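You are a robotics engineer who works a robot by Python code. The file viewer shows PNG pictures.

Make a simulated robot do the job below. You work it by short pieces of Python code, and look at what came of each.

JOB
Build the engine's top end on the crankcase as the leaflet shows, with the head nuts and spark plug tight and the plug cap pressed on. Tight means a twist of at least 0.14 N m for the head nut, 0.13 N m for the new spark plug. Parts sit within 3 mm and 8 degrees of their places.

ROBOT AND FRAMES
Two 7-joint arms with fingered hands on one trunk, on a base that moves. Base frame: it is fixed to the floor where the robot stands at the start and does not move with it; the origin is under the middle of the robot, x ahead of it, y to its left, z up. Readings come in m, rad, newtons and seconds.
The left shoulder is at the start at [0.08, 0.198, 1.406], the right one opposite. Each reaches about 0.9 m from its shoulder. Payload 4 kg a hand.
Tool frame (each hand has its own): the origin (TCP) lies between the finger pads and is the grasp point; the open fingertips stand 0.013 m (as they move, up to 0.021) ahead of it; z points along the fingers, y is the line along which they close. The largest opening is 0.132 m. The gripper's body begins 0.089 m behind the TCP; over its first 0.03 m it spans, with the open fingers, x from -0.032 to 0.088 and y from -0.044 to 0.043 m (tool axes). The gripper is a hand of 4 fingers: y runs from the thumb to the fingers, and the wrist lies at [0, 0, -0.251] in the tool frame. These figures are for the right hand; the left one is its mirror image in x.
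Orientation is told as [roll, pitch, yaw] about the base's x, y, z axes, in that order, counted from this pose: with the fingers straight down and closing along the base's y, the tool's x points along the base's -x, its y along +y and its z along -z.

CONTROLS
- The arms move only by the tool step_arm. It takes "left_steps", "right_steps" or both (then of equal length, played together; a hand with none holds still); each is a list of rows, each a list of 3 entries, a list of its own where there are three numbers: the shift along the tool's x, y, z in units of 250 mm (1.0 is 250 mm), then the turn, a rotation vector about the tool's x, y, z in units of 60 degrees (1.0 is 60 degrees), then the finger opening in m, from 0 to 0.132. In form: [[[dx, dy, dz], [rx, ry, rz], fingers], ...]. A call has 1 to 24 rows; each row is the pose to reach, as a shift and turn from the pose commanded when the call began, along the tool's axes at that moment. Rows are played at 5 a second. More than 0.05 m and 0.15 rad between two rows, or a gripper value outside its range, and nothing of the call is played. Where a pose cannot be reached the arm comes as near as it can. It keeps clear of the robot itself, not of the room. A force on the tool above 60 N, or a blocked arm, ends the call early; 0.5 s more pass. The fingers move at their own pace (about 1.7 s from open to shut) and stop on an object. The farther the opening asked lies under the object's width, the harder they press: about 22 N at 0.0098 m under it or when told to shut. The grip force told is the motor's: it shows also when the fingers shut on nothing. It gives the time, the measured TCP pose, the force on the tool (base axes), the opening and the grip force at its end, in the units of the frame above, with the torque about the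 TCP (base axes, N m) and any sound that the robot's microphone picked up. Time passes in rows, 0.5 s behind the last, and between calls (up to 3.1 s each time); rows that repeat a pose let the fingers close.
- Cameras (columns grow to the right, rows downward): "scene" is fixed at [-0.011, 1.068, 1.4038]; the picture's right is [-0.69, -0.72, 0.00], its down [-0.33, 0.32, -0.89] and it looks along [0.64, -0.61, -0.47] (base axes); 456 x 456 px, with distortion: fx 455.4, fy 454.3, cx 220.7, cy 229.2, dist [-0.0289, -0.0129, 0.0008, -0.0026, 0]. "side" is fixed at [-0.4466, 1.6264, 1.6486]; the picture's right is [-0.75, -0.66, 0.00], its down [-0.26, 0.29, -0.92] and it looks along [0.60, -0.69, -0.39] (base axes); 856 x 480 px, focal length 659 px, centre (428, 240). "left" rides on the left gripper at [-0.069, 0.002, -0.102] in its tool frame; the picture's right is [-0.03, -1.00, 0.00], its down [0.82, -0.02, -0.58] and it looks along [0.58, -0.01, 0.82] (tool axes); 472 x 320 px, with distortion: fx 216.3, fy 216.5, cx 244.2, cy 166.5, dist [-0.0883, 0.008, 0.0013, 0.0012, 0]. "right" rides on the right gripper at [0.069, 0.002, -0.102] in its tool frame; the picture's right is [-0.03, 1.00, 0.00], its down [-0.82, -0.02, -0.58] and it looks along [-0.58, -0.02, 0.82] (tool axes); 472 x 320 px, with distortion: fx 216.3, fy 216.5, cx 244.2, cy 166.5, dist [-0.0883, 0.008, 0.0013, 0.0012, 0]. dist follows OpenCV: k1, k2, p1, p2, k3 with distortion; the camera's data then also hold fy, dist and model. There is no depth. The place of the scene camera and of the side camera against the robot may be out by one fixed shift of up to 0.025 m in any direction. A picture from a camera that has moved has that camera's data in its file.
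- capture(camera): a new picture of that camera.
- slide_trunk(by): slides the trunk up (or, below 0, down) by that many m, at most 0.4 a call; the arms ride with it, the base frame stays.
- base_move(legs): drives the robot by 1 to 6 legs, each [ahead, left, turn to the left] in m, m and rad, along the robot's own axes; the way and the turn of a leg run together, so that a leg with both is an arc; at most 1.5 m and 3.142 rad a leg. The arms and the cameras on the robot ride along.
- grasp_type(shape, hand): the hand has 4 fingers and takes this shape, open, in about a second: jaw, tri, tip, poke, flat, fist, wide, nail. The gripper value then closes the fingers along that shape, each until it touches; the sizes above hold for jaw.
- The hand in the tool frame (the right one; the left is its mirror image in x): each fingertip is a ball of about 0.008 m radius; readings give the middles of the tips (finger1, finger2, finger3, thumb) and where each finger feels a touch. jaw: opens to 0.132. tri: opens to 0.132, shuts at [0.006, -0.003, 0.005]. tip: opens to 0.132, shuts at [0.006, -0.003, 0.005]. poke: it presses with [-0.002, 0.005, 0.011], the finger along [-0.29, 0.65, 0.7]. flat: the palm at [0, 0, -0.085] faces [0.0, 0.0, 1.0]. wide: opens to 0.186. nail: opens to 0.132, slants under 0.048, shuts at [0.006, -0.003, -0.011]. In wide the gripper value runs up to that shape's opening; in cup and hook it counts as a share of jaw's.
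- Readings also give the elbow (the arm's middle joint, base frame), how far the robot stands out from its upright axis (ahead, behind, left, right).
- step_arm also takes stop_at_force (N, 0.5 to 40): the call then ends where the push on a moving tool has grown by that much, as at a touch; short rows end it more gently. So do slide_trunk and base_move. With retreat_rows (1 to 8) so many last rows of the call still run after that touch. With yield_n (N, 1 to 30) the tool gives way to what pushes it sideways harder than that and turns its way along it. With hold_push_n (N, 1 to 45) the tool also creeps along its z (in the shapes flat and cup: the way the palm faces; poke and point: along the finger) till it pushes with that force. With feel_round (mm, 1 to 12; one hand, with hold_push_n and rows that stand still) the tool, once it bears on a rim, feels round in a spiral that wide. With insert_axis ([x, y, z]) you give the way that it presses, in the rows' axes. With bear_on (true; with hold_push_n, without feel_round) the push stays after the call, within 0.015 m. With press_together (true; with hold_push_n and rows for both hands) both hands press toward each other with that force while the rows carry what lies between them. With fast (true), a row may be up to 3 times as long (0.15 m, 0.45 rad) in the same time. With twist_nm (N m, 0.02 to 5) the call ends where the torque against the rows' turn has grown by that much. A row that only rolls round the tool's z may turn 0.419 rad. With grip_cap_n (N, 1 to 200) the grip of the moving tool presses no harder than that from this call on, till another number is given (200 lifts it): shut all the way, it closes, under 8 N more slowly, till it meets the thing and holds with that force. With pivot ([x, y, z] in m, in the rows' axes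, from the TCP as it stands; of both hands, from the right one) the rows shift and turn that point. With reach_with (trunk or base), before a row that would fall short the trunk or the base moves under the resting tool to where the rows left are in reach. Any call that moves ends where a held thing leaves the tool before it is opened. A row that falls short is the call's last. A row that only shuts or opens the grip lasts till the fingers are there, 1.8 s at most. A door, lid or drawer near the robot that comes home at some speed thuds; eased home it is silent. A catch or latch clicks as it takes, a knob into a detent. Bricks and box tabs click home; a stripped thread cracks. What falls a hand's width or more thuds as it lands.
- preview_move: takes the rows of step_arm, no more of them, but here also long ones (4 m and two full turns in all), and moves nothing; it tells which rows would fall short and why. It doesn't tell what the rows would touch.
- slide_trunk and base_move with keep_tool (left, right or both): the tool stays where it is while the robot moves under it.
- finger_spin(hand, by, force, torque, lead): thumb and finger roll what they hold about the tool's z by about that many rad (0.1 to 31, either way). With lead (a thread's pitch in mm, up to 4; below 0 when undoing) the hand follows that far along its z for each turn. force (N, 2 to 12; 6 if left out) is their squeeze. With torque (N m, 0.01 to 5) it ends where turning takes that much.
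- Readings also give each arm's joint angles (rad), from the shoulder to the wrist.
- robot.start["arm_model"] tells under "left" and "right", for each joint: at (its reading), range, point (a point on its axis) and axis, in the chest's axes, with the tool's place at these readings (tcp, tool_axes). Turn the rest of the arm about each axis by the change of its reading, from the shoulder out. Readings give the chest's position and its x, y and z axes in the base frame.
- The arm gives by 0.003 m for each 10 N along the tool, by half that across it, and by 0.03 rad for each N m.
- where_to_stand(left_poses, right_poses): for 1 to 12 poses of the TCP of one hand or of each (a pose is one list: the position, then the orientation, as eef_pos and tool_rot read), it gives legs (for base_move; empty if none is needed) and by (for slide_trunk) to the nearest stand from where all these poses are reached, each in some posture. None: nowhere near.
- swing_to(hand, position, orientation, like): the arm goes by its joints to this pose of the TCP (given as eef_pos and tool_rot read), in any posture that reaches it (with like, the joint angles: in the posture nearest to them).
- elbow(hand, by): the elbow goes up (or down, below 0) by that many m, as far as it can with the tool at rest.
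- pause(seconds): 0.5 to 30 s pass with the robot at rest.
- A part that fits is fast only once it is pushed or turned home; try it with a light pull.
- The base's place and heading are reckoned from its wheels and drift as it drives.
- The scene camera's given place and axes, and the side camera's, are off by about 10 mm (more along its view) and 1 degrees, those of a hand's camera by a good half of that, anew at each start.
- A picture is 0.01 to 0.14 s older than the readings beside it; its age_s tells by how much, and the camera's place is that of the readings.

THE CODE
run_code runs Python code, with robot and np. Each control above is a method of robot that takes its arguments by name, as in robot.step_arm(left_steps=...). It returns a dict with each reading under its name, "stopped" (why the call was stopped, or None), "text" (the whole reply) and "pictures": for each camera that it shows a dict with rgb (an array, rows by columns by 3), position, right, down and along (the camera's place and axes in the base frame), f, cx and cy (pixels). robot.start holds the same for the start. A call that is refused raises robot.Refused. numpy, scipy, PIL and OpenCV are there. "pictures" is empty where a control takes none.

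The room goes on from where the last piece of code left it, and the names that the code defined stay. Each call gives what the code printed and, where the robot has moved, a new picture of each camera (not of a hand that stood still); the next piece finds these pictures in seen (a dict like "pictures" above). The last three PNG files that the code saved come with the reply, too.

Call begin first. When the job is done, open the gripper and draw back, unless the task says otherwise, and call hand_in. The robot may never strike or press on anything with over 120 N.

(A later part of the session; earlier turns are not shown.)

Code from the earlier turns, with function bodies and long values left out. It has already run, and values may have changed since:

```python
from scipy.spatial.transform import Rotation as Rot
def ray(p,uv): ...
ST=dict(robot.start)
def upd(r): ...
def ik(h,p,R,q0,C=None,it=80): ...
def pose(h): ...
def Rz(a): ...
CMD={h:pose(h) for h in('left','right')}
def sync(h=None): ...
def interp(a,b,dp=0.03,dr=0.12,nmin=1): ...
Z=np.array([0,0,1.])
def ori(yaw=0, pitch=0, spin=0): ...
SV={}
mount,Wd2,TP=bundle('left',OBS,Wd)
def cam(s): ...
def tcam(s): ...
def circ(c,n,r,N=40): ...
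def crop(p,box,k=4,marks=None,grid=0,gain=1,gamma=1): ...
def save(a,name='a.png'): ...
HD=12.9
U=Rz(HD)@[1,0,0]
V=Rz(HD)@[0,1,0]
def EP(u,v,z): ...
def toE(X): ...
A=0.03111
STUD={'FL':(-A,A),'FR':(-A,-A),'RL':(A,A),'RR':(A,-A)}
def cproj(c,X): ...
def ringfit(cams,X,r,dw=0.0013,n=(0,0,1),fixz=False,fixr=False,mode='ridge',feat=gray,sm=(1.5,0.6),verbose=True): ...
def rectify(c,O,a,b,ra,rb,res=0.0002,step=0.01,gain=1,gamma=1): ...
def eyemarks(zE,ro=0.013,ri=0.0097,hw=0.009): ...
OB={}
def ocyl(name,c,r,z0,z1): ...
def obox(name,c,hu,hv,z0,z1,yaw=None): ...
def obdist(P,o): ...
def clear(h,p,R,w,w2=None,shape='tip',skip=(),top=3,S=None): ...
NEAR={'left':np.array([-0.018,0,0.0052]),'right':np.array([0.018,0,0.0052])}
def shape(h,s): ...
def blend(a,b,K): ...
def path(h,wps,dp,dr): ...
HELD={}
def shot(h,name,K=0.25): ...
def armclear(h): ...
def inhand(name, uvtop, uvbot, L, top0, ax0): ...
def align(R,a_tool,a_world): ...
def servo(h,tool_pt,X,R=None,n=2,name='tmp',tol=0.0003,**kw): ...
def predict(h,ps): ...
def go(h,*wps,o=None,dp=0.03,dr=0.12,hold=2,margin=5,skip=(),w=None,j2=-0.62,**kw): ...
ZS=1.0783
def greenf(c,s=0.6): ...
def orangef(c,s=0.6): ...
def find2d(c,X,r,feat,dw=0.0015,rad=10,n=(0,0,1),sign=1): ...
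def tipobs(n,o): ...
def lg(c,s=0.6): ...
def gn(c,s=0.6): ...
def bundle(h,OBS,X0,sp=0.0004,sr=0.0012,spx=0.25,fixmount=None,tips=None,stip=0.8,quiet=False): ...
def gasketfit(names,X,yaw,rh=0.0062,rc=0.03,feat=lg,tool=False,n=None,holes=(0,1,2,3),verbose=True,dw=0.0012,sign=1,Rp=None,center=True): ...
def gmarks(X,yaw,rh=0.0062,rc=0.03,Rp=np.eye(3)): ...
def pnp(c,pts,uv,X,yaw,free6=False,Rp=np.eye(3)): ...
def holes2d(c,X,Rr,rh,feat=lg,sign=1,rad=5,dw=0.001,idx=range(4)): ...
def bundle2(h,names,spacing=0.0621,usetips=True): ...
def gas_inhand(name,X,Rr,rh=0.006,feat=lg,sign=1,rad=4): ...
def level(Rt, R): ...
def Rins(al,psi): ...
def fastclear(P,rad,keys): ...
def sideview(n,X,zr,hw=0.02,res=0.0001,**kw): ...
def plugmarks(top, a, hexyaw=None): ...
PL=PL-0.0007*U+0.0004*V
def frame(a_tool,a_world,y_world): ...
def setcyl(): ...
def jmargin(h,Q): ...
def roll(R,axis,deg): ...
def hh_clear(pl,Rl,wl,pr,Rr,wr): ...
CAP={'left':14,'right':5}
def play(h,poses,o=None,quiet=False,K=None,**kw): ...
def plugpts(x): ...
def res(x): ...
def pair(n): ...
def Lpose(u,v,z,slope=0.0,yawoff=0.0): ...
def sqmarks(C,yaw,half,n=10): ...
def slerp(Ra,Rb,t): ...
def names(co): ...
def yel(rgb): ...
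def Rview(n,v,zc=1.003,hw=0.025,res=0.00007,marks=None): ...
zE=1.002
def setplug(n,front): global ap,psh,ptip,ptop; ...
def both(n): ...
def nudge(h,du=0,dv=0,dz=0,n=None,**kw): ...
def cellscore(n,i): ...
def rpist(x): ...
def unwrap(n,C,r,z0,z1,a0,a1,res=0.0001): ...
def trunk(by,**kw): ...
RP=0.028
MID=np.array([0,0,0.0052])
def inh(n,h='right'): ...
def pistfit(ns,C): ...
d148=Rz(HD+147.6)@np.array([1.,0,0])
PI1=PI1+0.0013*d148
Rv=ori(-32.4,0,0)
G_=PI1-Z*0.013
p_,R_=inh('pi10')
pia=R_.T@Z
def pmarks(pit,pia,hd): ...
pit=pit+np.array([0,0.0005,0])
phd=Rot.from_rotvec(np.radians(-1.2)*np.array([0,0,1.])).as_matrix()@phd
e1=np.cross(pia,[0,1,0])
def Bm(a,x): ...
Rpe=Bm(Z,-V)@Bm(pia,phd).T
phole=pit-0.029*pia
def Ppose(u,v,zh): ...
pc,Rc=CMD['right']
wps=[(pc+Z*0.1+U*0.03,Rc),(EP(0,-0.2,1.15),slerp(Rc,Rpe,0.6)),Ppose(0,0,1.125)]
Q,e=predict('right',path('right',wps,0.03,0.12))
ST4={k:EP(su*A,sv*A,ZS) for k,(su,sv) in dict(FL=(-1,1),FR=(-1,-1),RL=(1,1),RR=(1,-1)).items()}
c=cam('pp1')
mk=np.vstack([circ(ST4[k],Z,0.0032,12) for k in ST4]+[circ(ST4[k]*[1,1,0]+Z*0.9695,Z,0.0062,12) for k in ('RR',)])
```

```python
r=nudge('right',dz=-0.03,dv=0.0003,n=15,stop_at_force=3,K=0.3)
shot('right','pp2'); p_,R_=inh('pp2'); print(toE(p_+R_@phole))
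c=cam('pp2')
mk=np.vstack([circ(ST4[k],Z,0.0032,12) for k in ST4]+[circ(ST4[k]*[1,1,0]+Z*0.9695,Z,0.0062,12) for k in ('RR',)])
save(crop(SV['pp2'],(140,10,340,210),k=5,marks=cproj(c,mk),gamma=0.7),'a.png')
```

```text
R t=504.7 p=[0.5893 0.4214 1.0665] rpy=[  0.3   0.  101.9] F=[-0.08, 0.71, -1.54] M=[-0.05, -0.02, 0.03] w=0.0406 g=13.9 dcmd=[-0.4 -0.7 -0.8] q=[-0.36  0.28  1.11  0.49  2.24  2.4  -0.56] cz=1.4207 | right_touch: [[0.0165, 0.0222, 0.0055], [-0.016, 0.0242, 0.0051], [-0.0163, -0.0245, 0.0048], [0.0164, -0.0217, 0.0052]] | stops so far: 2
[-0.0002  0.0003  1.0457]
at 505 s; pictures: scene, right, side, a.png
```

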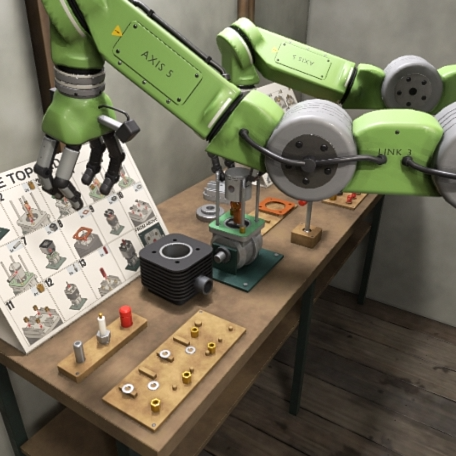

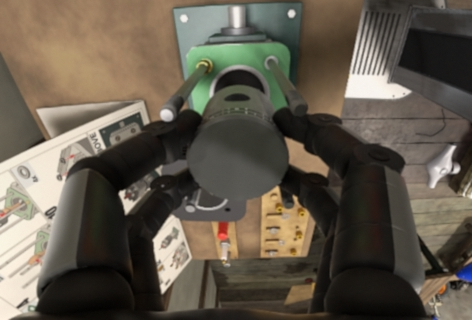

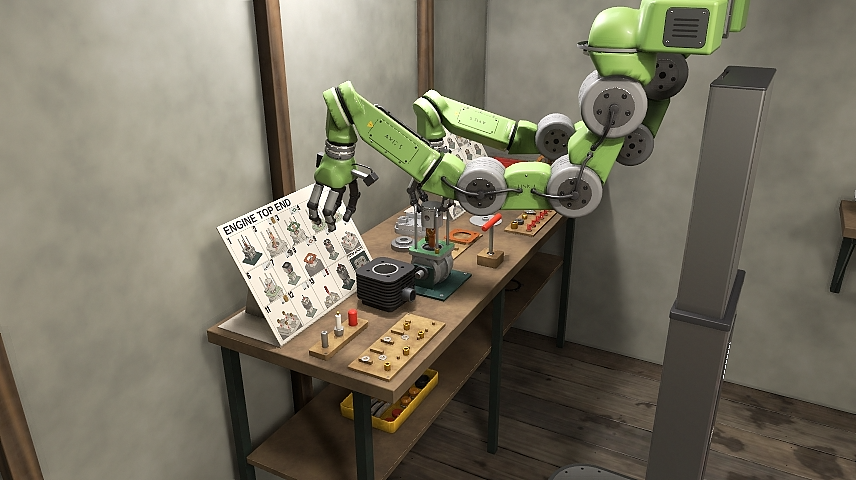

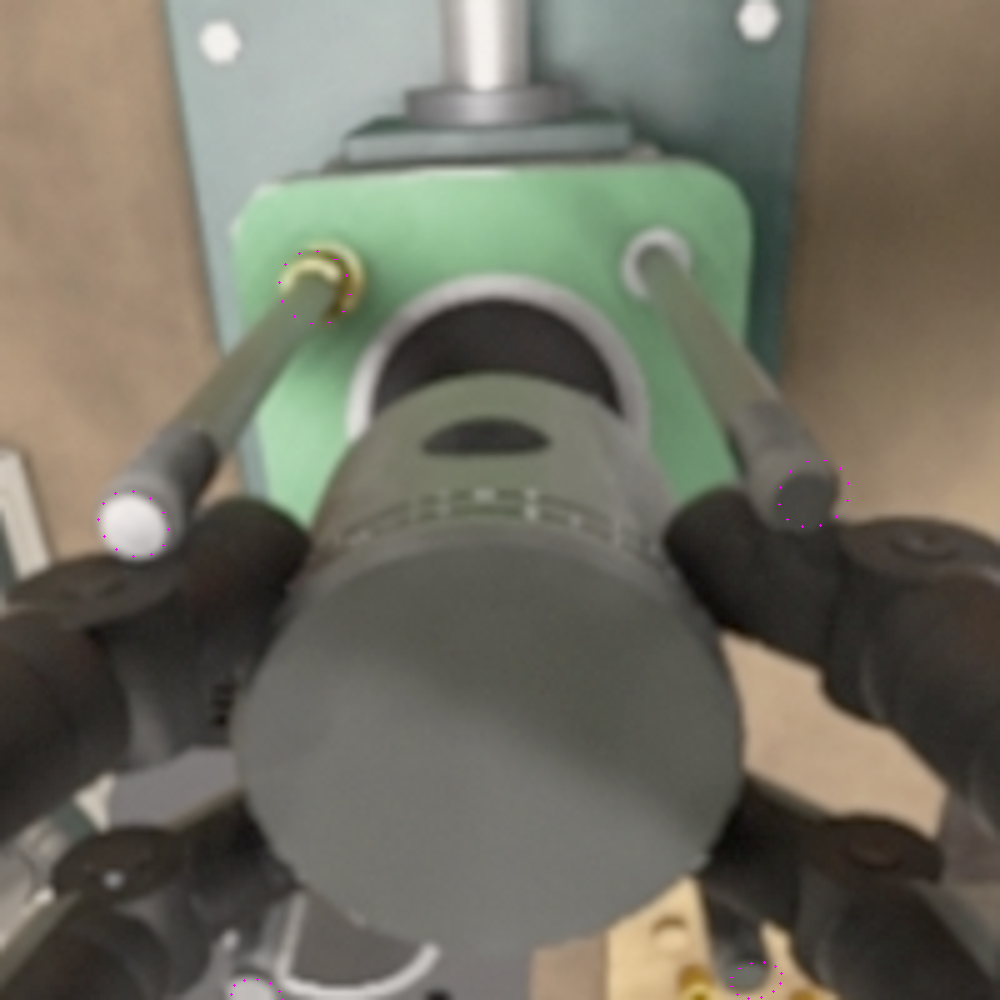

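```python
tcl=tcam('h5'); out=[]
for d in (0.16,0.175,0.19):
  for pyy in (45,70,95):
    for pxx in (244,210,180):
      for rl in (-20,0,20,40):
        dirt=np.ravel(ray(tcl,(pxx,pyy))[1]); dirt/=np.linalg.norm(dirt)
        R=Rot.from_rotvec(V*np.radians(rl)).as_matrix()@frame(dirt,-V,Z)
        p=EP(0,d,1.002)-R@tcl['position']
        c_=clear('left',p,R,0.03)[0]
        if c_[0]<14: continue
        hh=hh_clear(p,R,0.03,*Ppose(0,0,1.002),0.045)
        if hh<12: continue
        Q,e=predict('left',interp(CMD['left'],(p,R),0.06,0.2))
        if e<0.001: out.append((round(jmargin('left',Q[-1:]),2),d,pyy,pxx,rl,c_,hh,Q[-1].round(2),p,R))
out.sort(key=lambda x:(x[1],-x[0]))
for x in out[:25]: print(x[:8])
```

```text
at 505 s; pictures: none, as the robot has not moved
```

```python
for d in (0.17,0.2):
  for pyy,pxx,rl in [(45,244,0),(45,180,0),(70,180,0),(70,300,0),(45,244,30),(45,244,-30),(70,244,60),(70,244,-60)]:
        dirt=np.ravel(ray(tcl,(pxx,pyy))[1]); dirt/=np.linalg.norm(dirt)
        R=Rot.from_rotvec(V*np.radians(rl)).as_matrix()@frame(dirt,-V,Z)
        p=EP(0,d,1.002)-R@tcl['position']
        c_=clear('left',p,R,0.03)[:2]
        hh=hh_clear(p,R,0.03,*Ppose(0,0,1.002),0.045)
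        Q,e=predict('left',interp(CMD['left'],(p,R),0.06,0.2))
        print(d,pyy,pxx,rl,toE(p).round(3),c_,hh,Q[-1].round(2),round(e,4))
```

```text
0.17 45 244 0 [0.058 0.065 0.999] [(2.3, 'cyl'), (14.3, 'deck')] 28.7 [ 0.19  1.05 -0.27  0.19  2.19 -2.21 -1.42] 0.0624
0.17 45 180 0 [0.057 0.069 0.972] [(-11.6, 'cyl'), (10.8, 'case')] 33.8 [ 0.18  0.82 -0.12  0.51  1.92 -2.09 -1.26] 0.0383
0.17 70 180 0 [0.046 0.064 0.97 ] [(-13.9, 'cyl'), (7.6, 'case')] 31.4 [ 0.16  1.07 -0.27  0.23  1.85 -2.09 -1.43] 0.0523
0.17 70 300 0 [0.048 0.063 1.025] [(3.9, 'cyl'), (12.5, 'RL')] 25.1 [ 0.17  0.97 -0.25  0.24  2.67 -2.62 -1.09] 0.0968
0.17 45 244 30 [0.048 0.065 0.971] [(-30.8, 'cyl'), (-3.7, 'case')] 33.7 [ 0.19  0.93 -0.24  0.27  2.25 -2.22 -0.88] 0.0771
0.17 45 244 -30 [0.051 0.065 1.028] [(19.3, 'RL'), (30.9, 'cyl')] 25.2 [ 0.19  0.82 -0.13  0.52  2.22 -2.22 -1.69] 0.0308
0.17 70 244 60 [0.021 0.06  0.96 ] [(-47.6, 'cyl'), (-26.2, 'cap')] 35.2 [ 0.19  0.76 -0.18  0.39  2.45 -2.38 -0.22] 0.0883
0.17 70 244 -60 [0.026 0.06  1.041] [(14.6, 'RL'), (26.7, 'FL')] 19.2 [ 0.18  0.71  0.13  0.44  2.12 -2.2  -2.18] 0.0001
0.2 45 244 0 [0.058 0.095 0.999] [(2.3, 'cyl'), (29.7, 'plug')] 58.6 [ 0.24  0.78 -0.12  0.52  2.3  -2.34 -1.12] 0.0655
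0.2 45 180 0 [0.057 0.099 0.972] [(-11.6, 'cyl'), (39.4, 'case')] 61.1 [ 0.23  0.8  -0.1   0.54  1.95 -2.17 -1.21] 0.0416
0.2 70 180 0 [0.046 0.094 0.97 ] [(-13.9, 'cyl'), (31.6, 'case')] 58.4 [ 0.21  1.08 -0.27  0.24  1.85 -2.15 -1.41] 0.0568
0.2 70 300 0 [0.048 0.093 1.025] [(9.2, 'plug'), (10.9, 'cyl')] 53.9 [ 0.22  1.01 -0.26  0.2   2.75 -2.77 -0.99] 0.1025
0.2 45 244 30 [0.048 0.095 0.971] [(-30.8, 'cyl'), (-10.9, 'plug')] 61.6 [ 0.25  0.76 -0.14  0.49  2.33 -2.36 -0.66] 0.0819
0.2 45 244 -30 [0.051 0.095 1.028] [(30.9, 'cyl'), (48.9, 'RL')] 54.5 [ 0.24  0.82 -0.12  0.52  2.26 -2.31 -1.63] 0.0357
0.2 70 244 60 [0.021 0.09  0.96 ] [(-33.0, 'cyl'), (-33.0, 'plug')] 61.4 [ 0.24  0.79 -0.19  0.37  2.45 -2.44 -0.19] 0.091
0.2 70 244 -60 [0.026 0.09  1.041] [(37.3, 'cyl'), (41.3, 'RL')] 48.3 [ 0.24  0.78  0.08  0.39  2.13 -2.27 -2.18] 0.0002
at 505 s; pictures: none, as the robot has not moved
```

```python
print(pose('left')[0],CMD['left'][0])
sync('left')
dirt=np.ravel(ray(tcl,(244,70))[1]); dirt/=np.linalg.norm(dirt)
RLv=Rot.from_rotvec(V*np.radians(-62)).as_matrix()@frame(dirt,-V,Z)
pLv=EP(0,0.18,1.002)-RLv@tcl['position']
print(clear('left',pLv,RLv,0.04),hh_clear(pLv,RLv,0.04,*Ppose(0,0,1.002),0.045),hh_clear(pLv,RLv,0.04,*pose('right'),0.045))
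pc,Rc=CMD['left']
wps=[(EP(0.0,0.22,1.09),slerp(Rc,RLv,0.6)),(pLv,RLv)]
Q,e=predict('left',path('left',wps,0.03,0.12)); print(Q[::3].round(2),e)
r=go('left',*wps,margin=8)
print(armclear('left'))
shot('left','pv0'); c=cam('pv0'); print(toE(c['position']))
def Lview(n,v,zc=1.002,hw=0.03,res=0.0001,**kw): return rectify(cam(n),EP(0,v,zc),-U,-Z,(-hw,hw),(-hw,hw),res,step=0.005,**kw)
save(np.hstack([Lview('pv0',0.009,gamma=0.7),Lview('pv0',0.028,1.03,gamma=0.7)]),'a.png')
```

```text
[0.556  0.7851 1.1541] [0.556  0.7848 1.1526]
[(26.1, 'RL'), (31.2, 'FL'), (37.3, 'cyl')] 29.6 34.9
[[ 0.36  0.27  0.99  0.92  1.3  -2.59 -0.78]
 [ 0.42  0.14  0.97  1.01  1.54 -2.5  -0.98]
 [ 0.45  0.08  0.89  1.03  1.76 -2.42 -1.21]
 [ 0.42  0.13  0.74  0.95  1.94 -2.35 -1.48]
 [ 0.3   0.34  0.48  0.74  2.06 -2.25 -1.84]] 0.0001110581756645243
  pred q [ 0.2   0.68  0.16  0.45  2.12 -2.22 -2.19] err 0.0001
L t=508.6 p=[0.5965 0.4941 1.0405] rpy=[ 70.8  60.3 170.7] F=[0.7, 0.06, -0.53] M=[-0.02, 0.0, -0.04] w=0.0366 g=0.0 dcmd=[-1.1 -1.1 -1.8] q=[ 0.2   0.67  0.17  0.44  2.12 -2.22 -2.2 ] cz=1.4207 | right_touch: [[0.0163, 0.0225, 0.005], [-0.016, 0.0233, 0.0048], [-0.0155, -0.0239, 0.0047], [0.0172, -0.0234, 0.0036]] | stops so far: 2
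[(105, 'plug'), (124, 'cyl')]
[-0.0008  0.1793  1.0005]
at 509 s; pictures: scene, left, side, a.png
```

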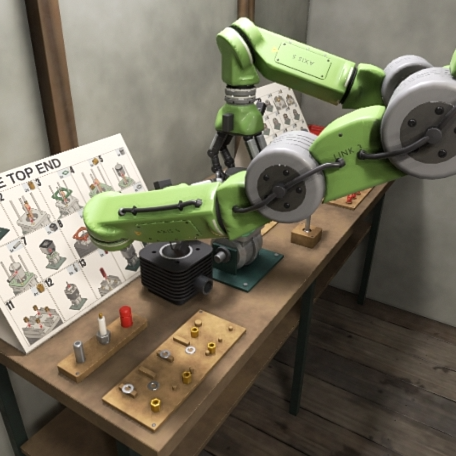

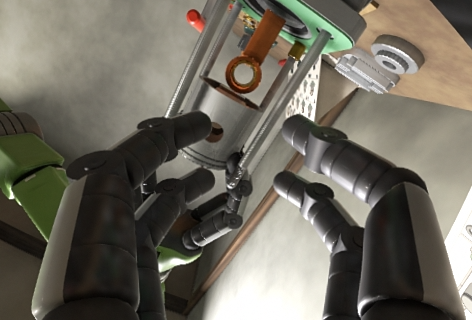

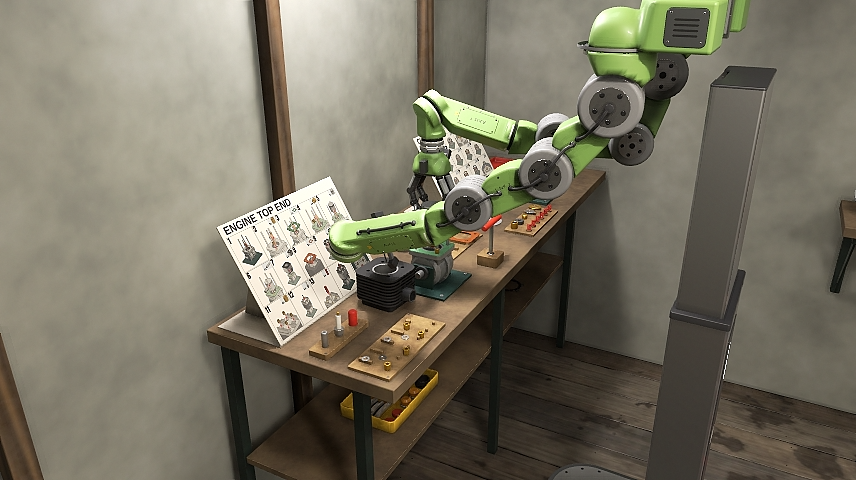

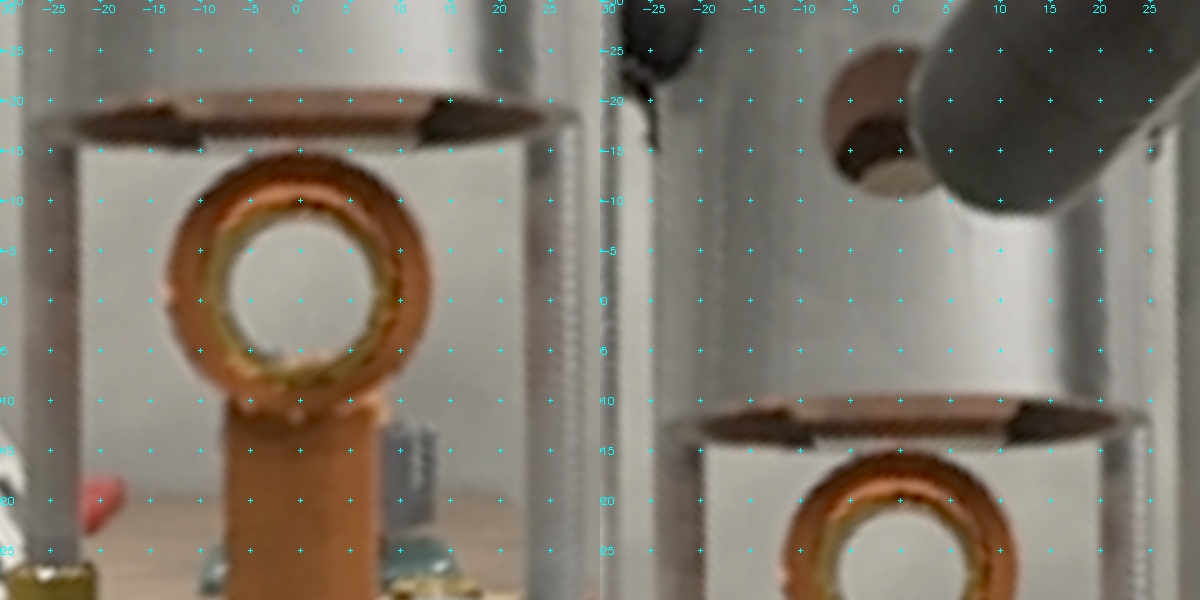

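```python
r=nudge('right',dz=-0.02,n=10,stop_at_force=2.5,K=0.2); print(r['stopped'])
shot('right','pp3'); p_,R_=inh('pp3'); print(toE(p_+R_@phole))
shot('left','pv1')
save(np.hstack([Lview('pv1',0.028,1.015,gamma=0.7),Lview('pv1',0.0,1.015,hw=0.03,gamma=0.7)]),'a.png')
```

```text
R t=511.1 p=[0.5885 0.4226 1.0477] rpy=[  0.4  -0.1 102.1] F=[0.07, 0.23, -1.33] M=[-0.05, 0.0, 0.01] w=0.0397 g=13.1 dcmd=[-1.3  0.7  0.7] q=[-0.36  0.27  1.05  0.52  2.27  2.34 -0.52] cz=1.4207 | right_touch: [[0.0164, 0.0231, 0.0051], [-0.0165, 0.0244, 0.0047], [-0.0158, -0.0239, 0.0048], [0.0164, -0.0214, 0.0045]] | stops so far: 2
None
[-0.0003  0.0008  1.0263]
at 511 s; pictures: scene, right, side, a.png
```

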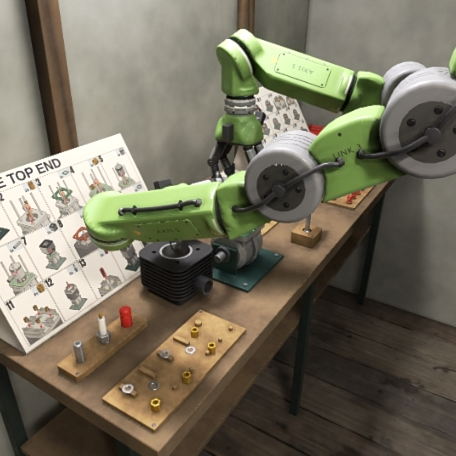

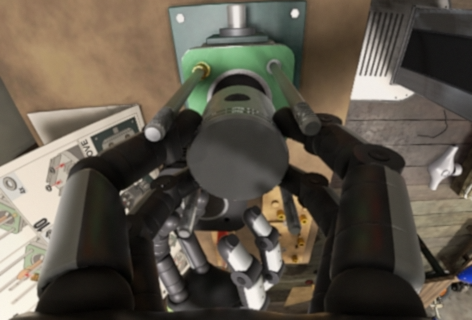

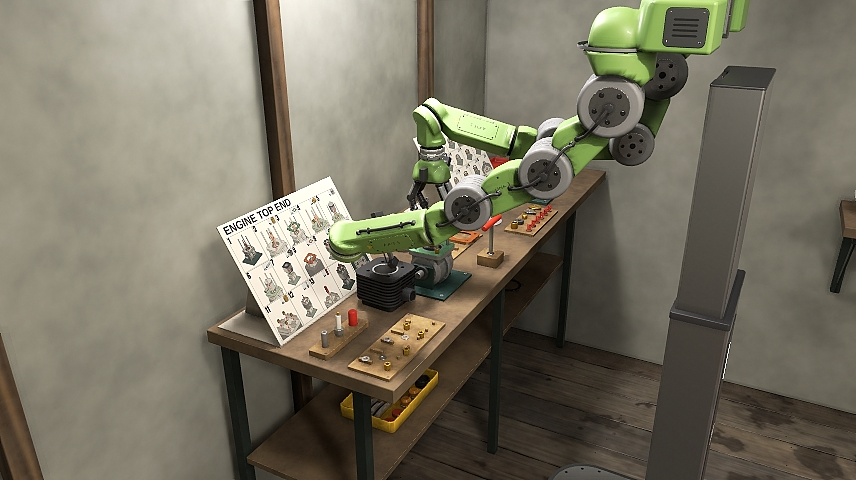

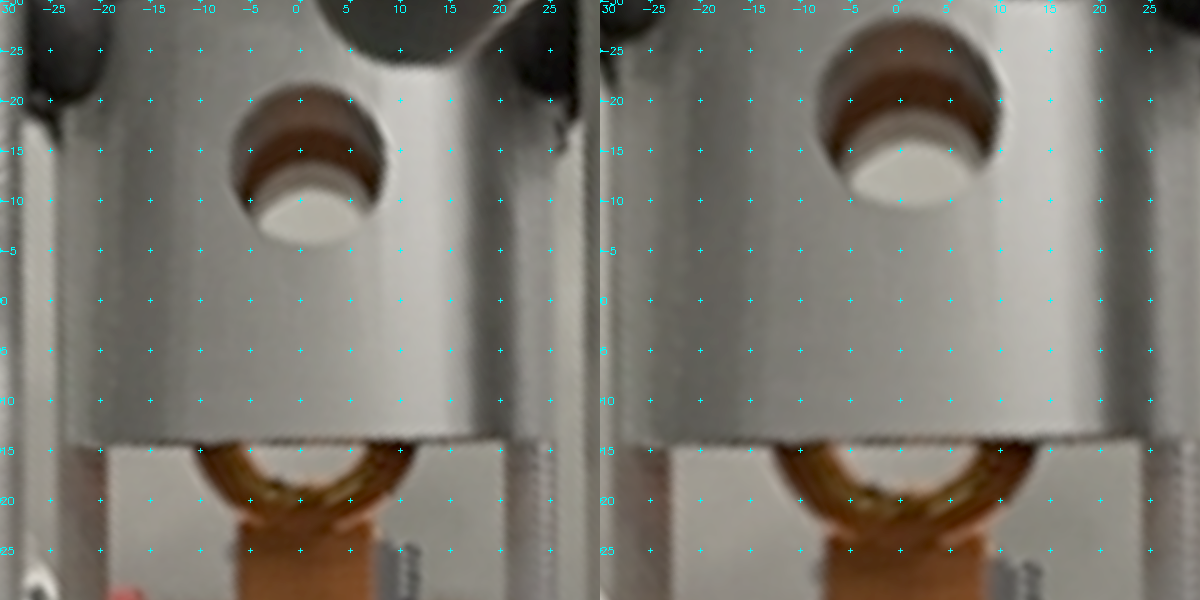

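```python
r=nudge('right',dz=-0.024,du=0.0005,n=12,stop_at_force=2.5,K=0.2); print(r['stopped'])
shot('right','pp4'); p_,R_=inh('pp4'); print(toE(p_+R_@phole))
shot('left','pv2')
save(np.hstack([Lview('pv2',0.028,1.003,hw=0.015,res=0.00005,gamma=0.7),Lview('pv2',0.0,1.003,hw=0.035,res=0.035/300,gamma=0.7)[:600,:600]]),'a.png')
```

```text
R t=514.3 p=[0.5895 0.4221 1.0246] rpy=[  0.4  -0.1 102.1] F=[0.85, 0.66, 1.4] M=[-0.05, 0.01, 0.07] w=0.0397 g=13.4 dcmd=[-0.6 -0.4  1. ] q=[-0.36  0.27  0.99  0.55  2.32  2.28 -0.48] cz=1.4207 STOP: stopped in row 14 (right hand): the force on the tool changed by as much as was asked; the commanded pose now lies on the row's line, as far along as the tool got | right_touch: [[0.0158, 0.0231, 0.0045], [-0.0161, 0.0238, 0.005], [-0.0157, -0.0243, 0.0055], [0.0159, -0.0228, 0.005]] | stops so far: 2
stopped in row 14 (right hand): the force on the tool changed by as much as was asked; the commanded pose now lies on the row's line, as far along as the tool got
[-0.0004  0.0005  1.0034]
at 514 s; pictures: scene, right, side, a.png
```

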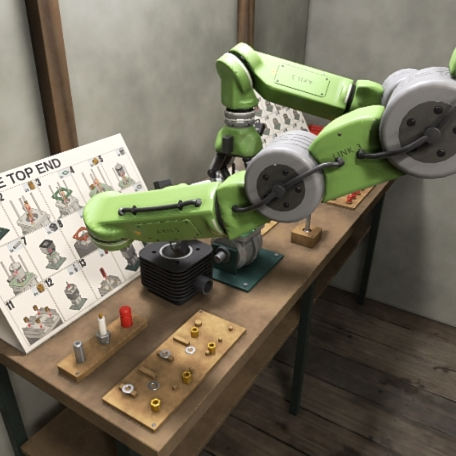

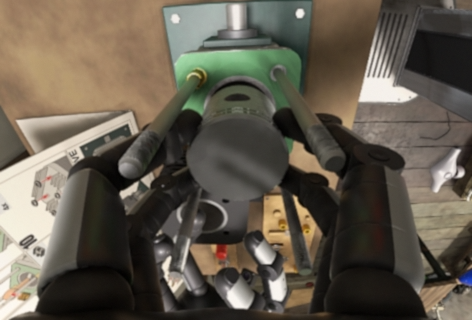

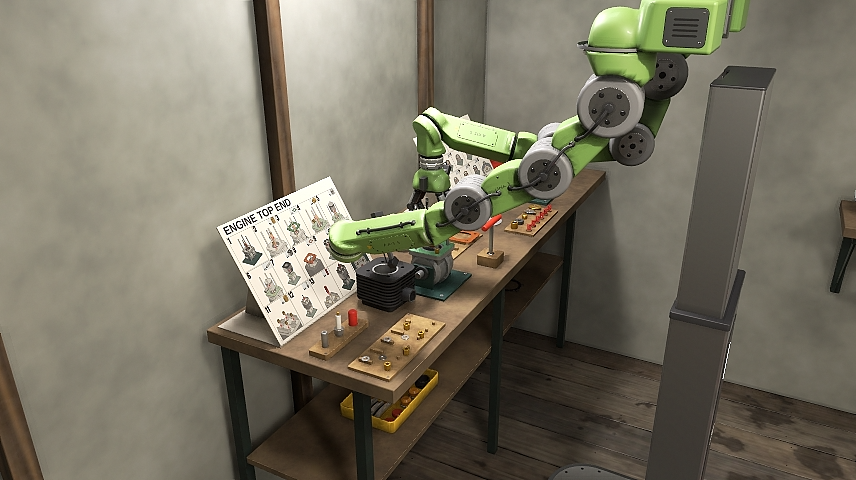

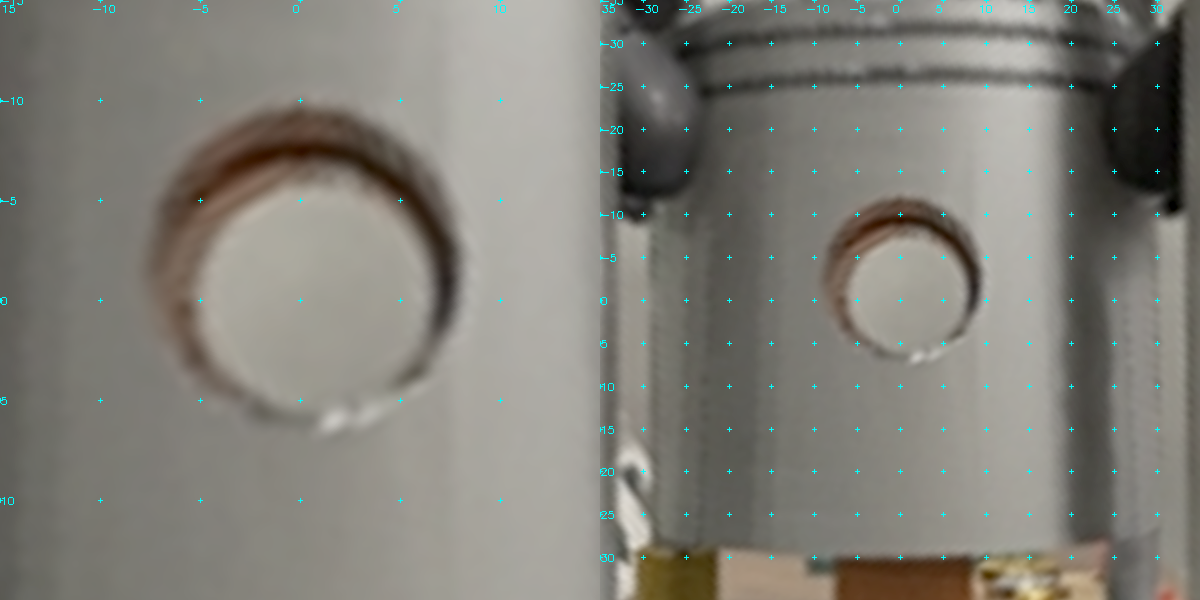

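```python
r=nudge('right',dz=-0.0015,n=3,stop_at_force=4,K=0); print(r['stopped'])
r=upd(robot.pause(seconds=0.8)); print(ST['right_mean force'])
shot('right','pp5'); p_,R_=inh('pp5'); print(toE(p_+R_@phole))
shot('left','pv3')
save(np.hstack([Lview('pv3',0.028,1.003,hw=0.015,res=0.00005,gamma=0.7),Lview('pv3',0.0,1.003,hw=0.035,res=0.035/300,gamma=0.7)[:600,:600]]),'a.png')
```

```text
R t=515.5 p=[0.5896 0.4224 1.0244] rpy=[  0.3   0.  102. ] F=[0.26, 0.15, 1.88] M=[-0.05, 0.01, 0.01] w=0.0397 g=12.9 dcmd=[-0.1  0.3  1.3] q=[-0.36  0.27  0.98  0.55  2.32  2.28 -0.48] cz=1.4207 | right_touch: [[0.0156, 0.0229, 0.0052], [-0.016, 0.0236, 0.0052], [-0.0156, -0.0247, 0.0052], [0.0162, -0.0231, 0.0045]] | stops so far: 2
None
[0.57, 0.75, 2.55]
[-0.0003  0.0005  1.0022]
at 516 s; pictures: scene, side, a.png
```

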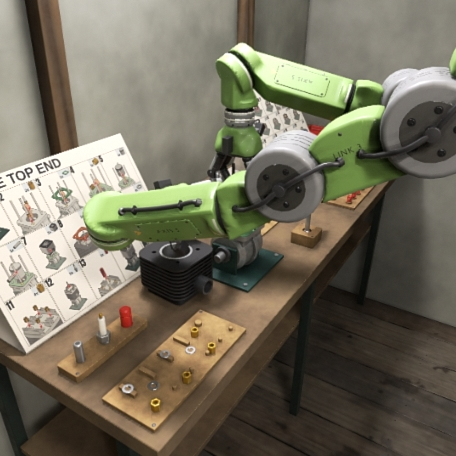

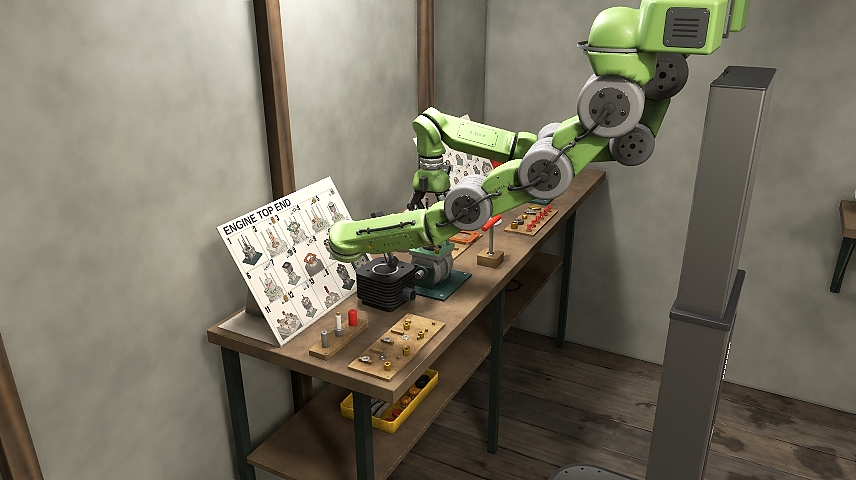

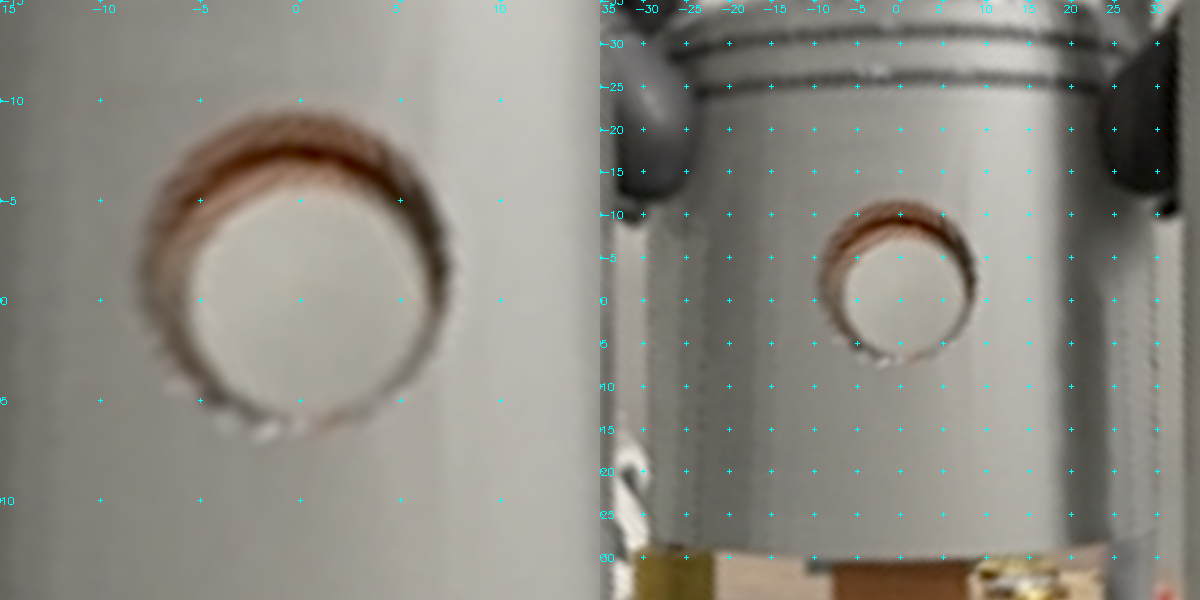

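```python
for n in ('pv1','pv2','pv3'): TP[n]=TP['pv0']
a=Lview('pv0',0.009,1.003,hw=0.015,res=0.00005,gamma=0.7); b=Lview('pv3',0.009,1.003,hw=0.015,res=0.00005,gamma=0.7)
save(np.hstack([a,b]),'a.png')
save(np.hstack([crop(SV[n],(270,10,400,110),k=5) for n in ('pv0','pv3')]),'b.png')
```

```text
at 516 s; pictures: a.png, b.png
```

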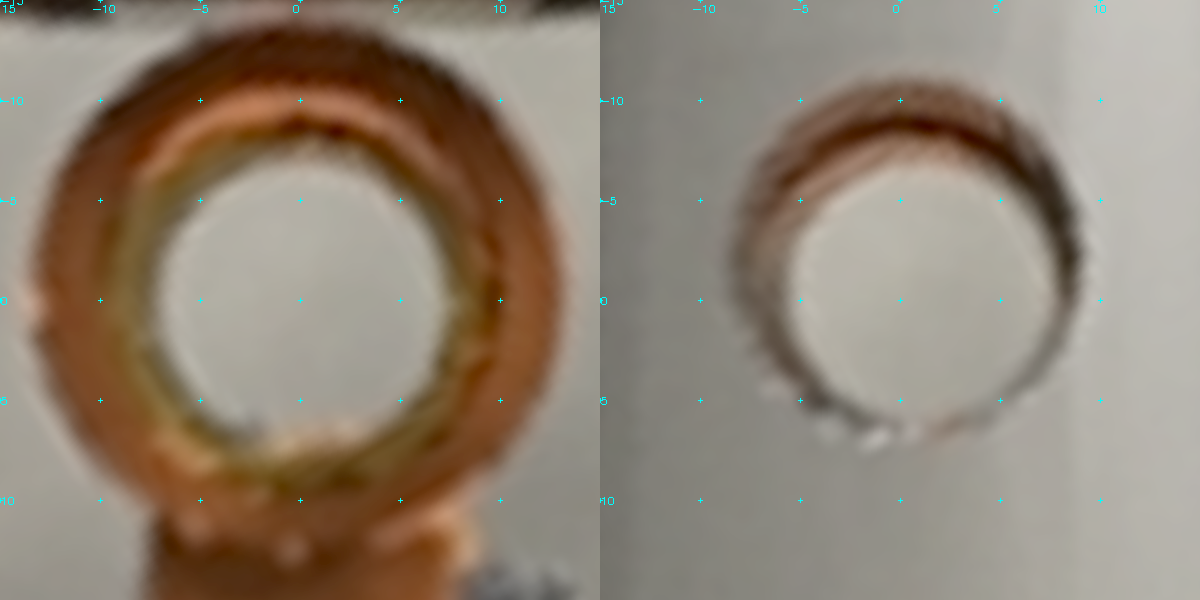

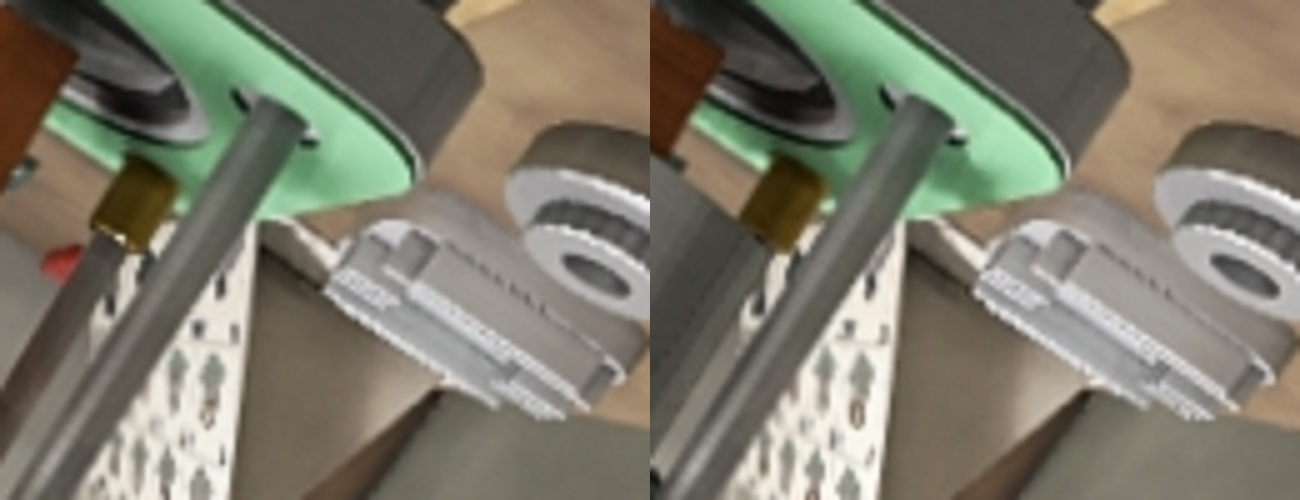

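```python
pc,Rc=CMD['right']; X=pc+Rc@phole
Rn=Rot.from_rotvec(Z*np.radians(0.9)-U*np.radians(0.8)).as_matrix()@Rc
pn=X+U*0.0005+Z*0.0007-Rn@phole
r=play('right',[(pc+Z*0.0007,Rc),(pn,Rn),(pn,Rn),(pn,Rn),(pn,Rn)],K=0)
shot('left','pv4'); TP['pv4']=TP['pv0']
b=Lview('pv4',0.009,1.003,hw=0.015,res=0.00005,gamma=0.7)
save(np.hstack([a,b]),'a.png')
```

```text
R t=517.4 p=[0.5897 0.4224 1.0244] rpy=[  0.5   1.  102.8] F=[-0.02, 0.01, 0.98] M=[0.0, 0.01, 0.03] w=0.0397 g=12.6 dcmd=[-0.6 -0.1  0.3] q=[-0.37  0.28  0.98  0.54  2.3   2.28 -0.49] cz=1.4207 | right_touch: [[0.0159, 0.023, 0.0053], [-0.0163, 0.0236, 0.0049], [-0.0158, -0.0245, 0.0047], [0.0155, -0.0218, 0.0055]] | stops so far: 2
at 517 s; pictures: scene, side, a.png
```

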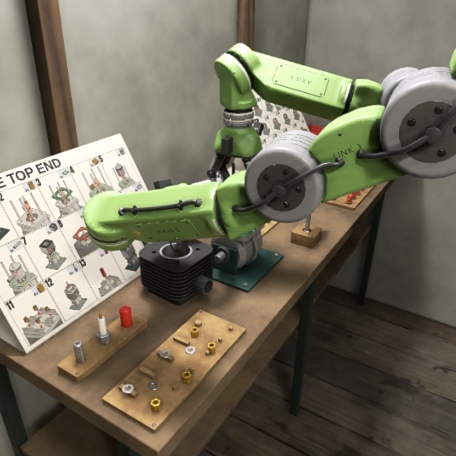

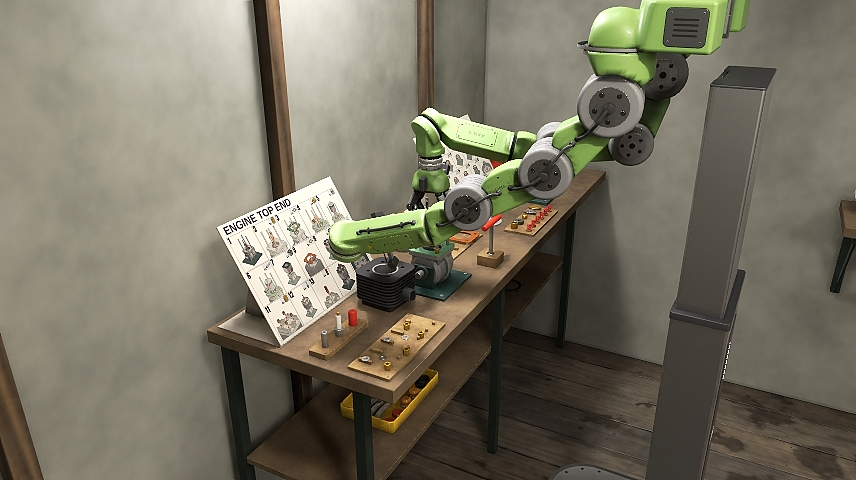

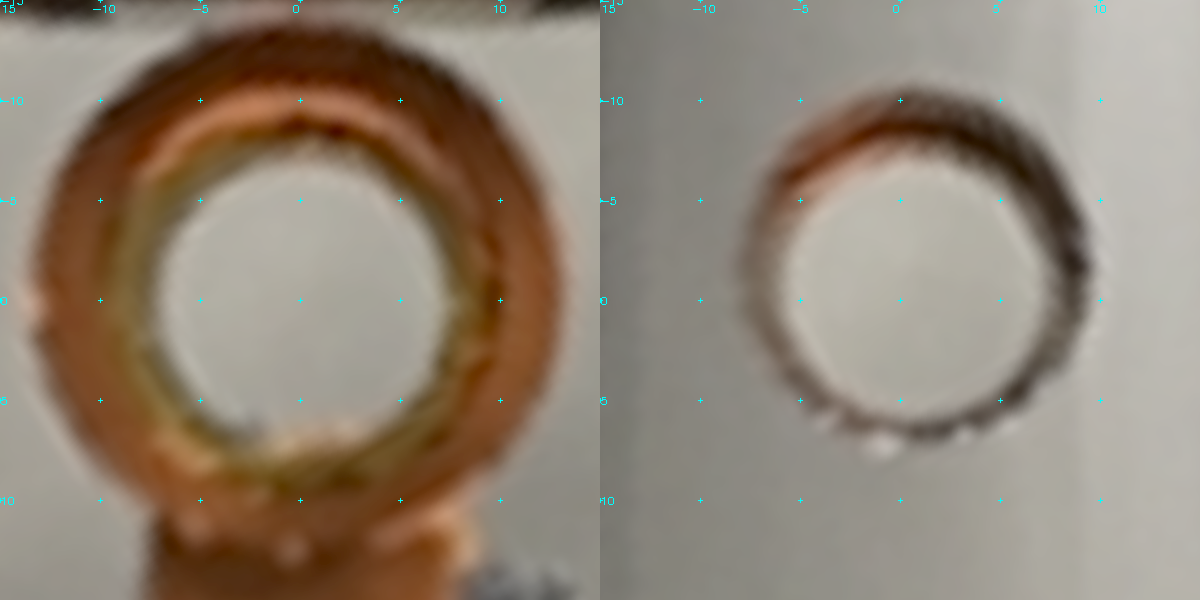

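```python
PIN=np.array([0.5468,0.8372,0.900])
for yaw in (0,-15,-30,15,30):
    R=ori(yaw,20,-180); p=PIN-Z*0.008-R@NEAR['left']; print(yaw,clear('left',p,R,0.026,skip=('pin',)),ik('left',p,R,[0.33,0.38,0.42,0.91,0.69,-1.81,-1.29])[1].round(4))
R=ori(0,20,-180); p=PIN-Z*0.008-R@NEAR['left']
pc,Rc=CMD['left']; CAP['left']=16
r=go('left',(pc+V*0.04+Z*0.02,Rc),(EP(0.0,0.27,1.06),slerp(Rc,R,0.5)),(p+Z*0.06,R),margin=8)
shot('left','pn0')
r=go('left',(p+Z*0.03,R),o=0.026)
shot('left','pn1')
x_=ringfit(['pn0','pn1'],PIN,0.0058,mode='ridge',dw=0.0012)
save(np.hstack([crop(SV[n],(214,40,274,130),k=9,marks=cproj(cam(n),np.vstack([circ(PIN,Z,0.007,16),circ(PIN*[1,1,0]+Z*0.864,Z,0.007,16)]))) for n in('pn0','pn1')]),'a.png')
```

```text
0 [(-5.1, 'plug'), (20.2, 'plugboard'), (34.2, 'table')] 0.0002
-15 [(-3.5, 'plug'), (20.2, 'plugboard'), (34.2, 'table')] 0.0
-30 [(-11.1, 'plug'), (20.2, 'plugboard'), (34.2, 'table')] 0.0
15 [(-10.4, 'plug'), (20.2, 'plugboard'), (34.2, 'table')] 0.0
30 [(-5.2, 'plug'), (20.2, 'plugboard'), (34.2, 'table')] 0.0
  pred q [ 0.42  0.28  0.54  0.96  0.67 -1.75 -1.41] err 0.0001
L t=522.0 p=[0.5603 0.8383 0.9652] rpy=[  -0.1   20.3 -167. ] F=[0.35, 0.23, -0.08] M=[0.02, 0.0, -0.01] w=0.0369 g=0.0 dcmd=[-1.3 -2.3  2.2] q=[ 0.41  0.27  0.54  0.99  0.67 -1.76 -1.41] cz=1.4207 | right_touch: [[0.016, 0.0227, 0.005], [-0.0164, 0.0248, 0.0051], [-0.0167, -0.0244, 0.0047], [0.0158, -0.0222, 0.0051]] | stops so far: 2
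Traceback (most recent call last):
  File "code161", line 9, in <module>
    r=go('left',(p+Z*0.03,R),o=0.026)
  File "code39", line 13, in go
    if c[0]<margin: raise RuntimeError(f'path clearance {c} at {p}')
                    ^^^^^^^^^^^^^^^^^^^^^^^^^^^^^^^^^^^^^^^^^^^^^^^^
RuntimeError: path clearance (1.4, 'plug') at [0.5616 0.8406 0.933 ]
at 522 s; pictures: scene, left, side
```

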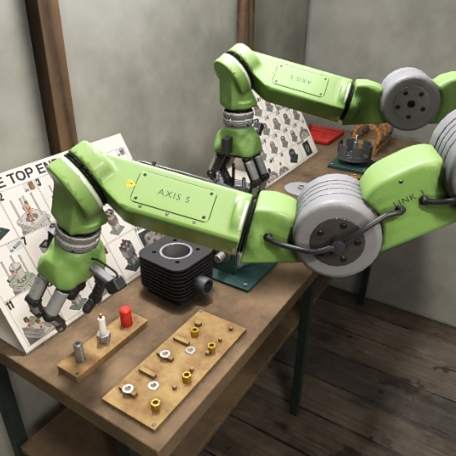

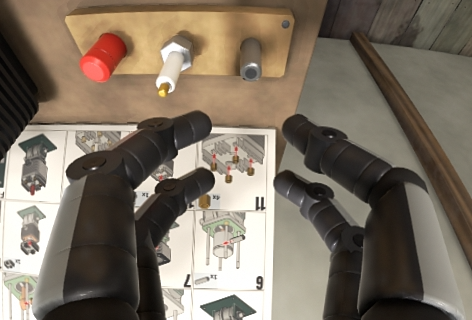

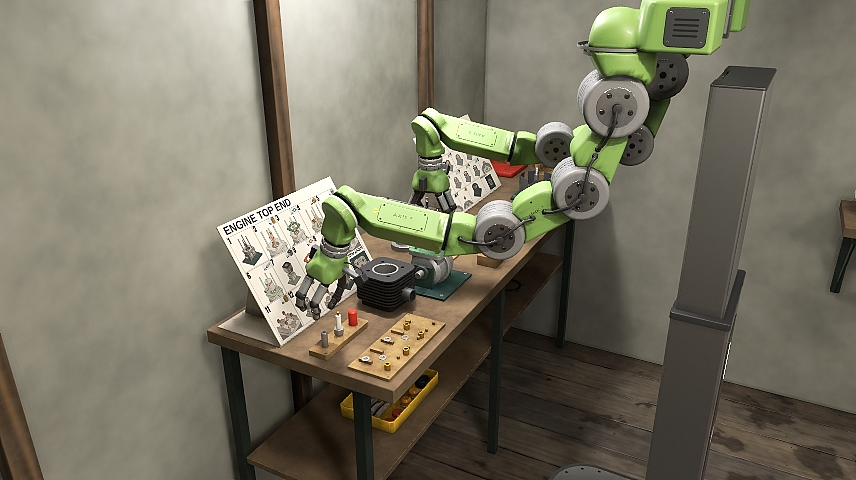

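```python
ocyl('plug',PL,0.0125,0.85,0.881); ocyl('plug2',PL,0.007,0.85,0.916); ocyl('plug3',PL,0.0035,0.85,0.925)
for yaw in (0,-10,-18,-25,-45,-60,35,45,60):
    R=ori(yaw,20,-180); p=PIN-Z*0.008-R@NEAR['left']; q,e=ik('left',p,R,[0.33,0.38,0.42,0.91,0.69,-1.81,-1.29])
    print(yaw,clear('left',p,R,0.022,skip=('pin',)),min(clear('left',p+Z*s,R,0.022,skip=('pin',))[0] for s in (0.01,0.02,0.03)),q.round(2),e.round(4))
```

```text
0 [(1.5, 'plug2'), (4.3, 'plug3'), (15.2, 'plug')] (3.0, 'plug2') [ 0.42  0.36  0.33  0.95  0.6  -1.56 -1.51] 0.0002
-10 [(6.6, 'plug2'), (8.7, 'plug3'), (16.1, 'plug')] (6.7, 'plug2') [ 0.44  0.39  0.31  0.93  0.67 -1.59 -1.7 ] 0.0
-18 [(3.2, 'plug3'), (3.9, 'plug2'), (17.6, 'plug')] (7.5, 'plug3') [ 0.45  0.42  0.29  0.9   0.72 -1.62 -1.85] 0.0
-25 [(-1.2, 'plug3'), (-0.8, 'plug2'), (19.2, 'plug')] (2.8, 'plug3') [ 0.47  0.46  0.27  0.87  0.77 -1.64 -1.98] 0.0
-45 [(-5.3, 'plug2'), (-2.7, 'plug3'), (16.7, 'plug')] (-1.8, 'plug3') [ 0.49  0.58  0.2   0.76  0.86 -1.72 -2.32] 0.0
-60 [(-0.1, 'plug2'), (3.4, 'plug3'), (15.7, 'plug')] (-0.0, 'plug2') [ 0.49  0.71  0.11  0.65  0.89 -1.75 -2.58] 0.0
35 [(5.8, 'plug3'), (6.0, 'plug2'), (19.6, 'plug')] (9.6, 'plug3') [ 0.33  0.34  0.37  0.93  0.35 -1.54 -0.8 ] 0.0
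45 [(12.6, 'plug2'), (12.6, 'plug3'), (20.2, 'plugboard')] (15.9, 'plug2') [ 0.31  0.35  0.37  0.89  0.29 -1.56 -0.59] 0.0
60 [(20.2, 'plugboard'), (23.4, 'plug2'), (23.5, 'plug3')] (25.7, 'plug2') [ 0.28  0.41  0.36  0.82  0.23 -1.61 -0.27] 0.0
at 522 s; pictures: none, as the robot has not moved
```

```python
Rpn=ori(50,20,-180); p=PIN-Z*0.008-Rpn@NEAR['left']
r=go('left',(p+Z*0.06,Rpn),margin=8)
shot('left','pn1')
r=go('left',(p+Z*0.028,Rpn),o=0.028)
shot('left','pn2')
x_=ringfit(['pn0','pn1','pn2'],PIN,0.0055,mode='ridge',dw=0.0014)
ims=[]
for n in ('pn0','pn1','pn2'):
    c=cam(n); e=np.ravel(cproj(c,PIN-Z*0.015)).astype(int)
    ims.append(crop(SV[n],(e[0]-22,e[1]-35,e[0]+22,e[1]+35),k=10,marks=cproj(c,np.vstack([circ(x_[:3],Z,0.007,16),circ(x_[:3]*[1,1,0]+Z*0.864,Z,0.007,16)]))))
save(np.hstack(ims),'a.png')
```

```text
L t=524.0 p=[0.5542 0.8497 0.9625] rpy=[  -0.1   19.8 -116.9] F=[0.14, -0.18, -0.06] M=[0.02, -0.03, 0.02] w=0.0369 g=0.0 dcmd=[ 0.5 -1.  -0.5] q=[ 0.3   0.29  0.58  0.89  0.36 -1.78 -0.42] cz=1.4207 | right_touch: [[0.0155, 0.0224, 0.005], [-0.0163, 0.0243, 0.0049], [-0.0155, -0.0236, 0.0056], [0.0162, -0.0223, 0.0048]] | stops so far: 2
L t=525.1 p=[0.553  0.8507 0.9303] rpy=[   0.    20.  -117.4] F=[0.2, 0.31, -0.11] M=[-0.01, 0.03, -0.01] w=0.0283 g=0.0 dcmd=[-0.7  0.  -0.7] q=[ 0.3   0.3   0.51  0.86  0.3  -1.66 -0.47] cz=1.4207 | right_touch: [[0.0161, 0.0229, 0.0048], [-0.0158, 0.024, 0.005], [-0.0161, -0.0248, 0.005], [0.0164, -0.0225, 0.0049]] | stops so far: 2
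[0.546  0.8374 0.8996 0.0054] [22. 24. 19.]
at 525 s; pictures: scene, left, side, a.png
```

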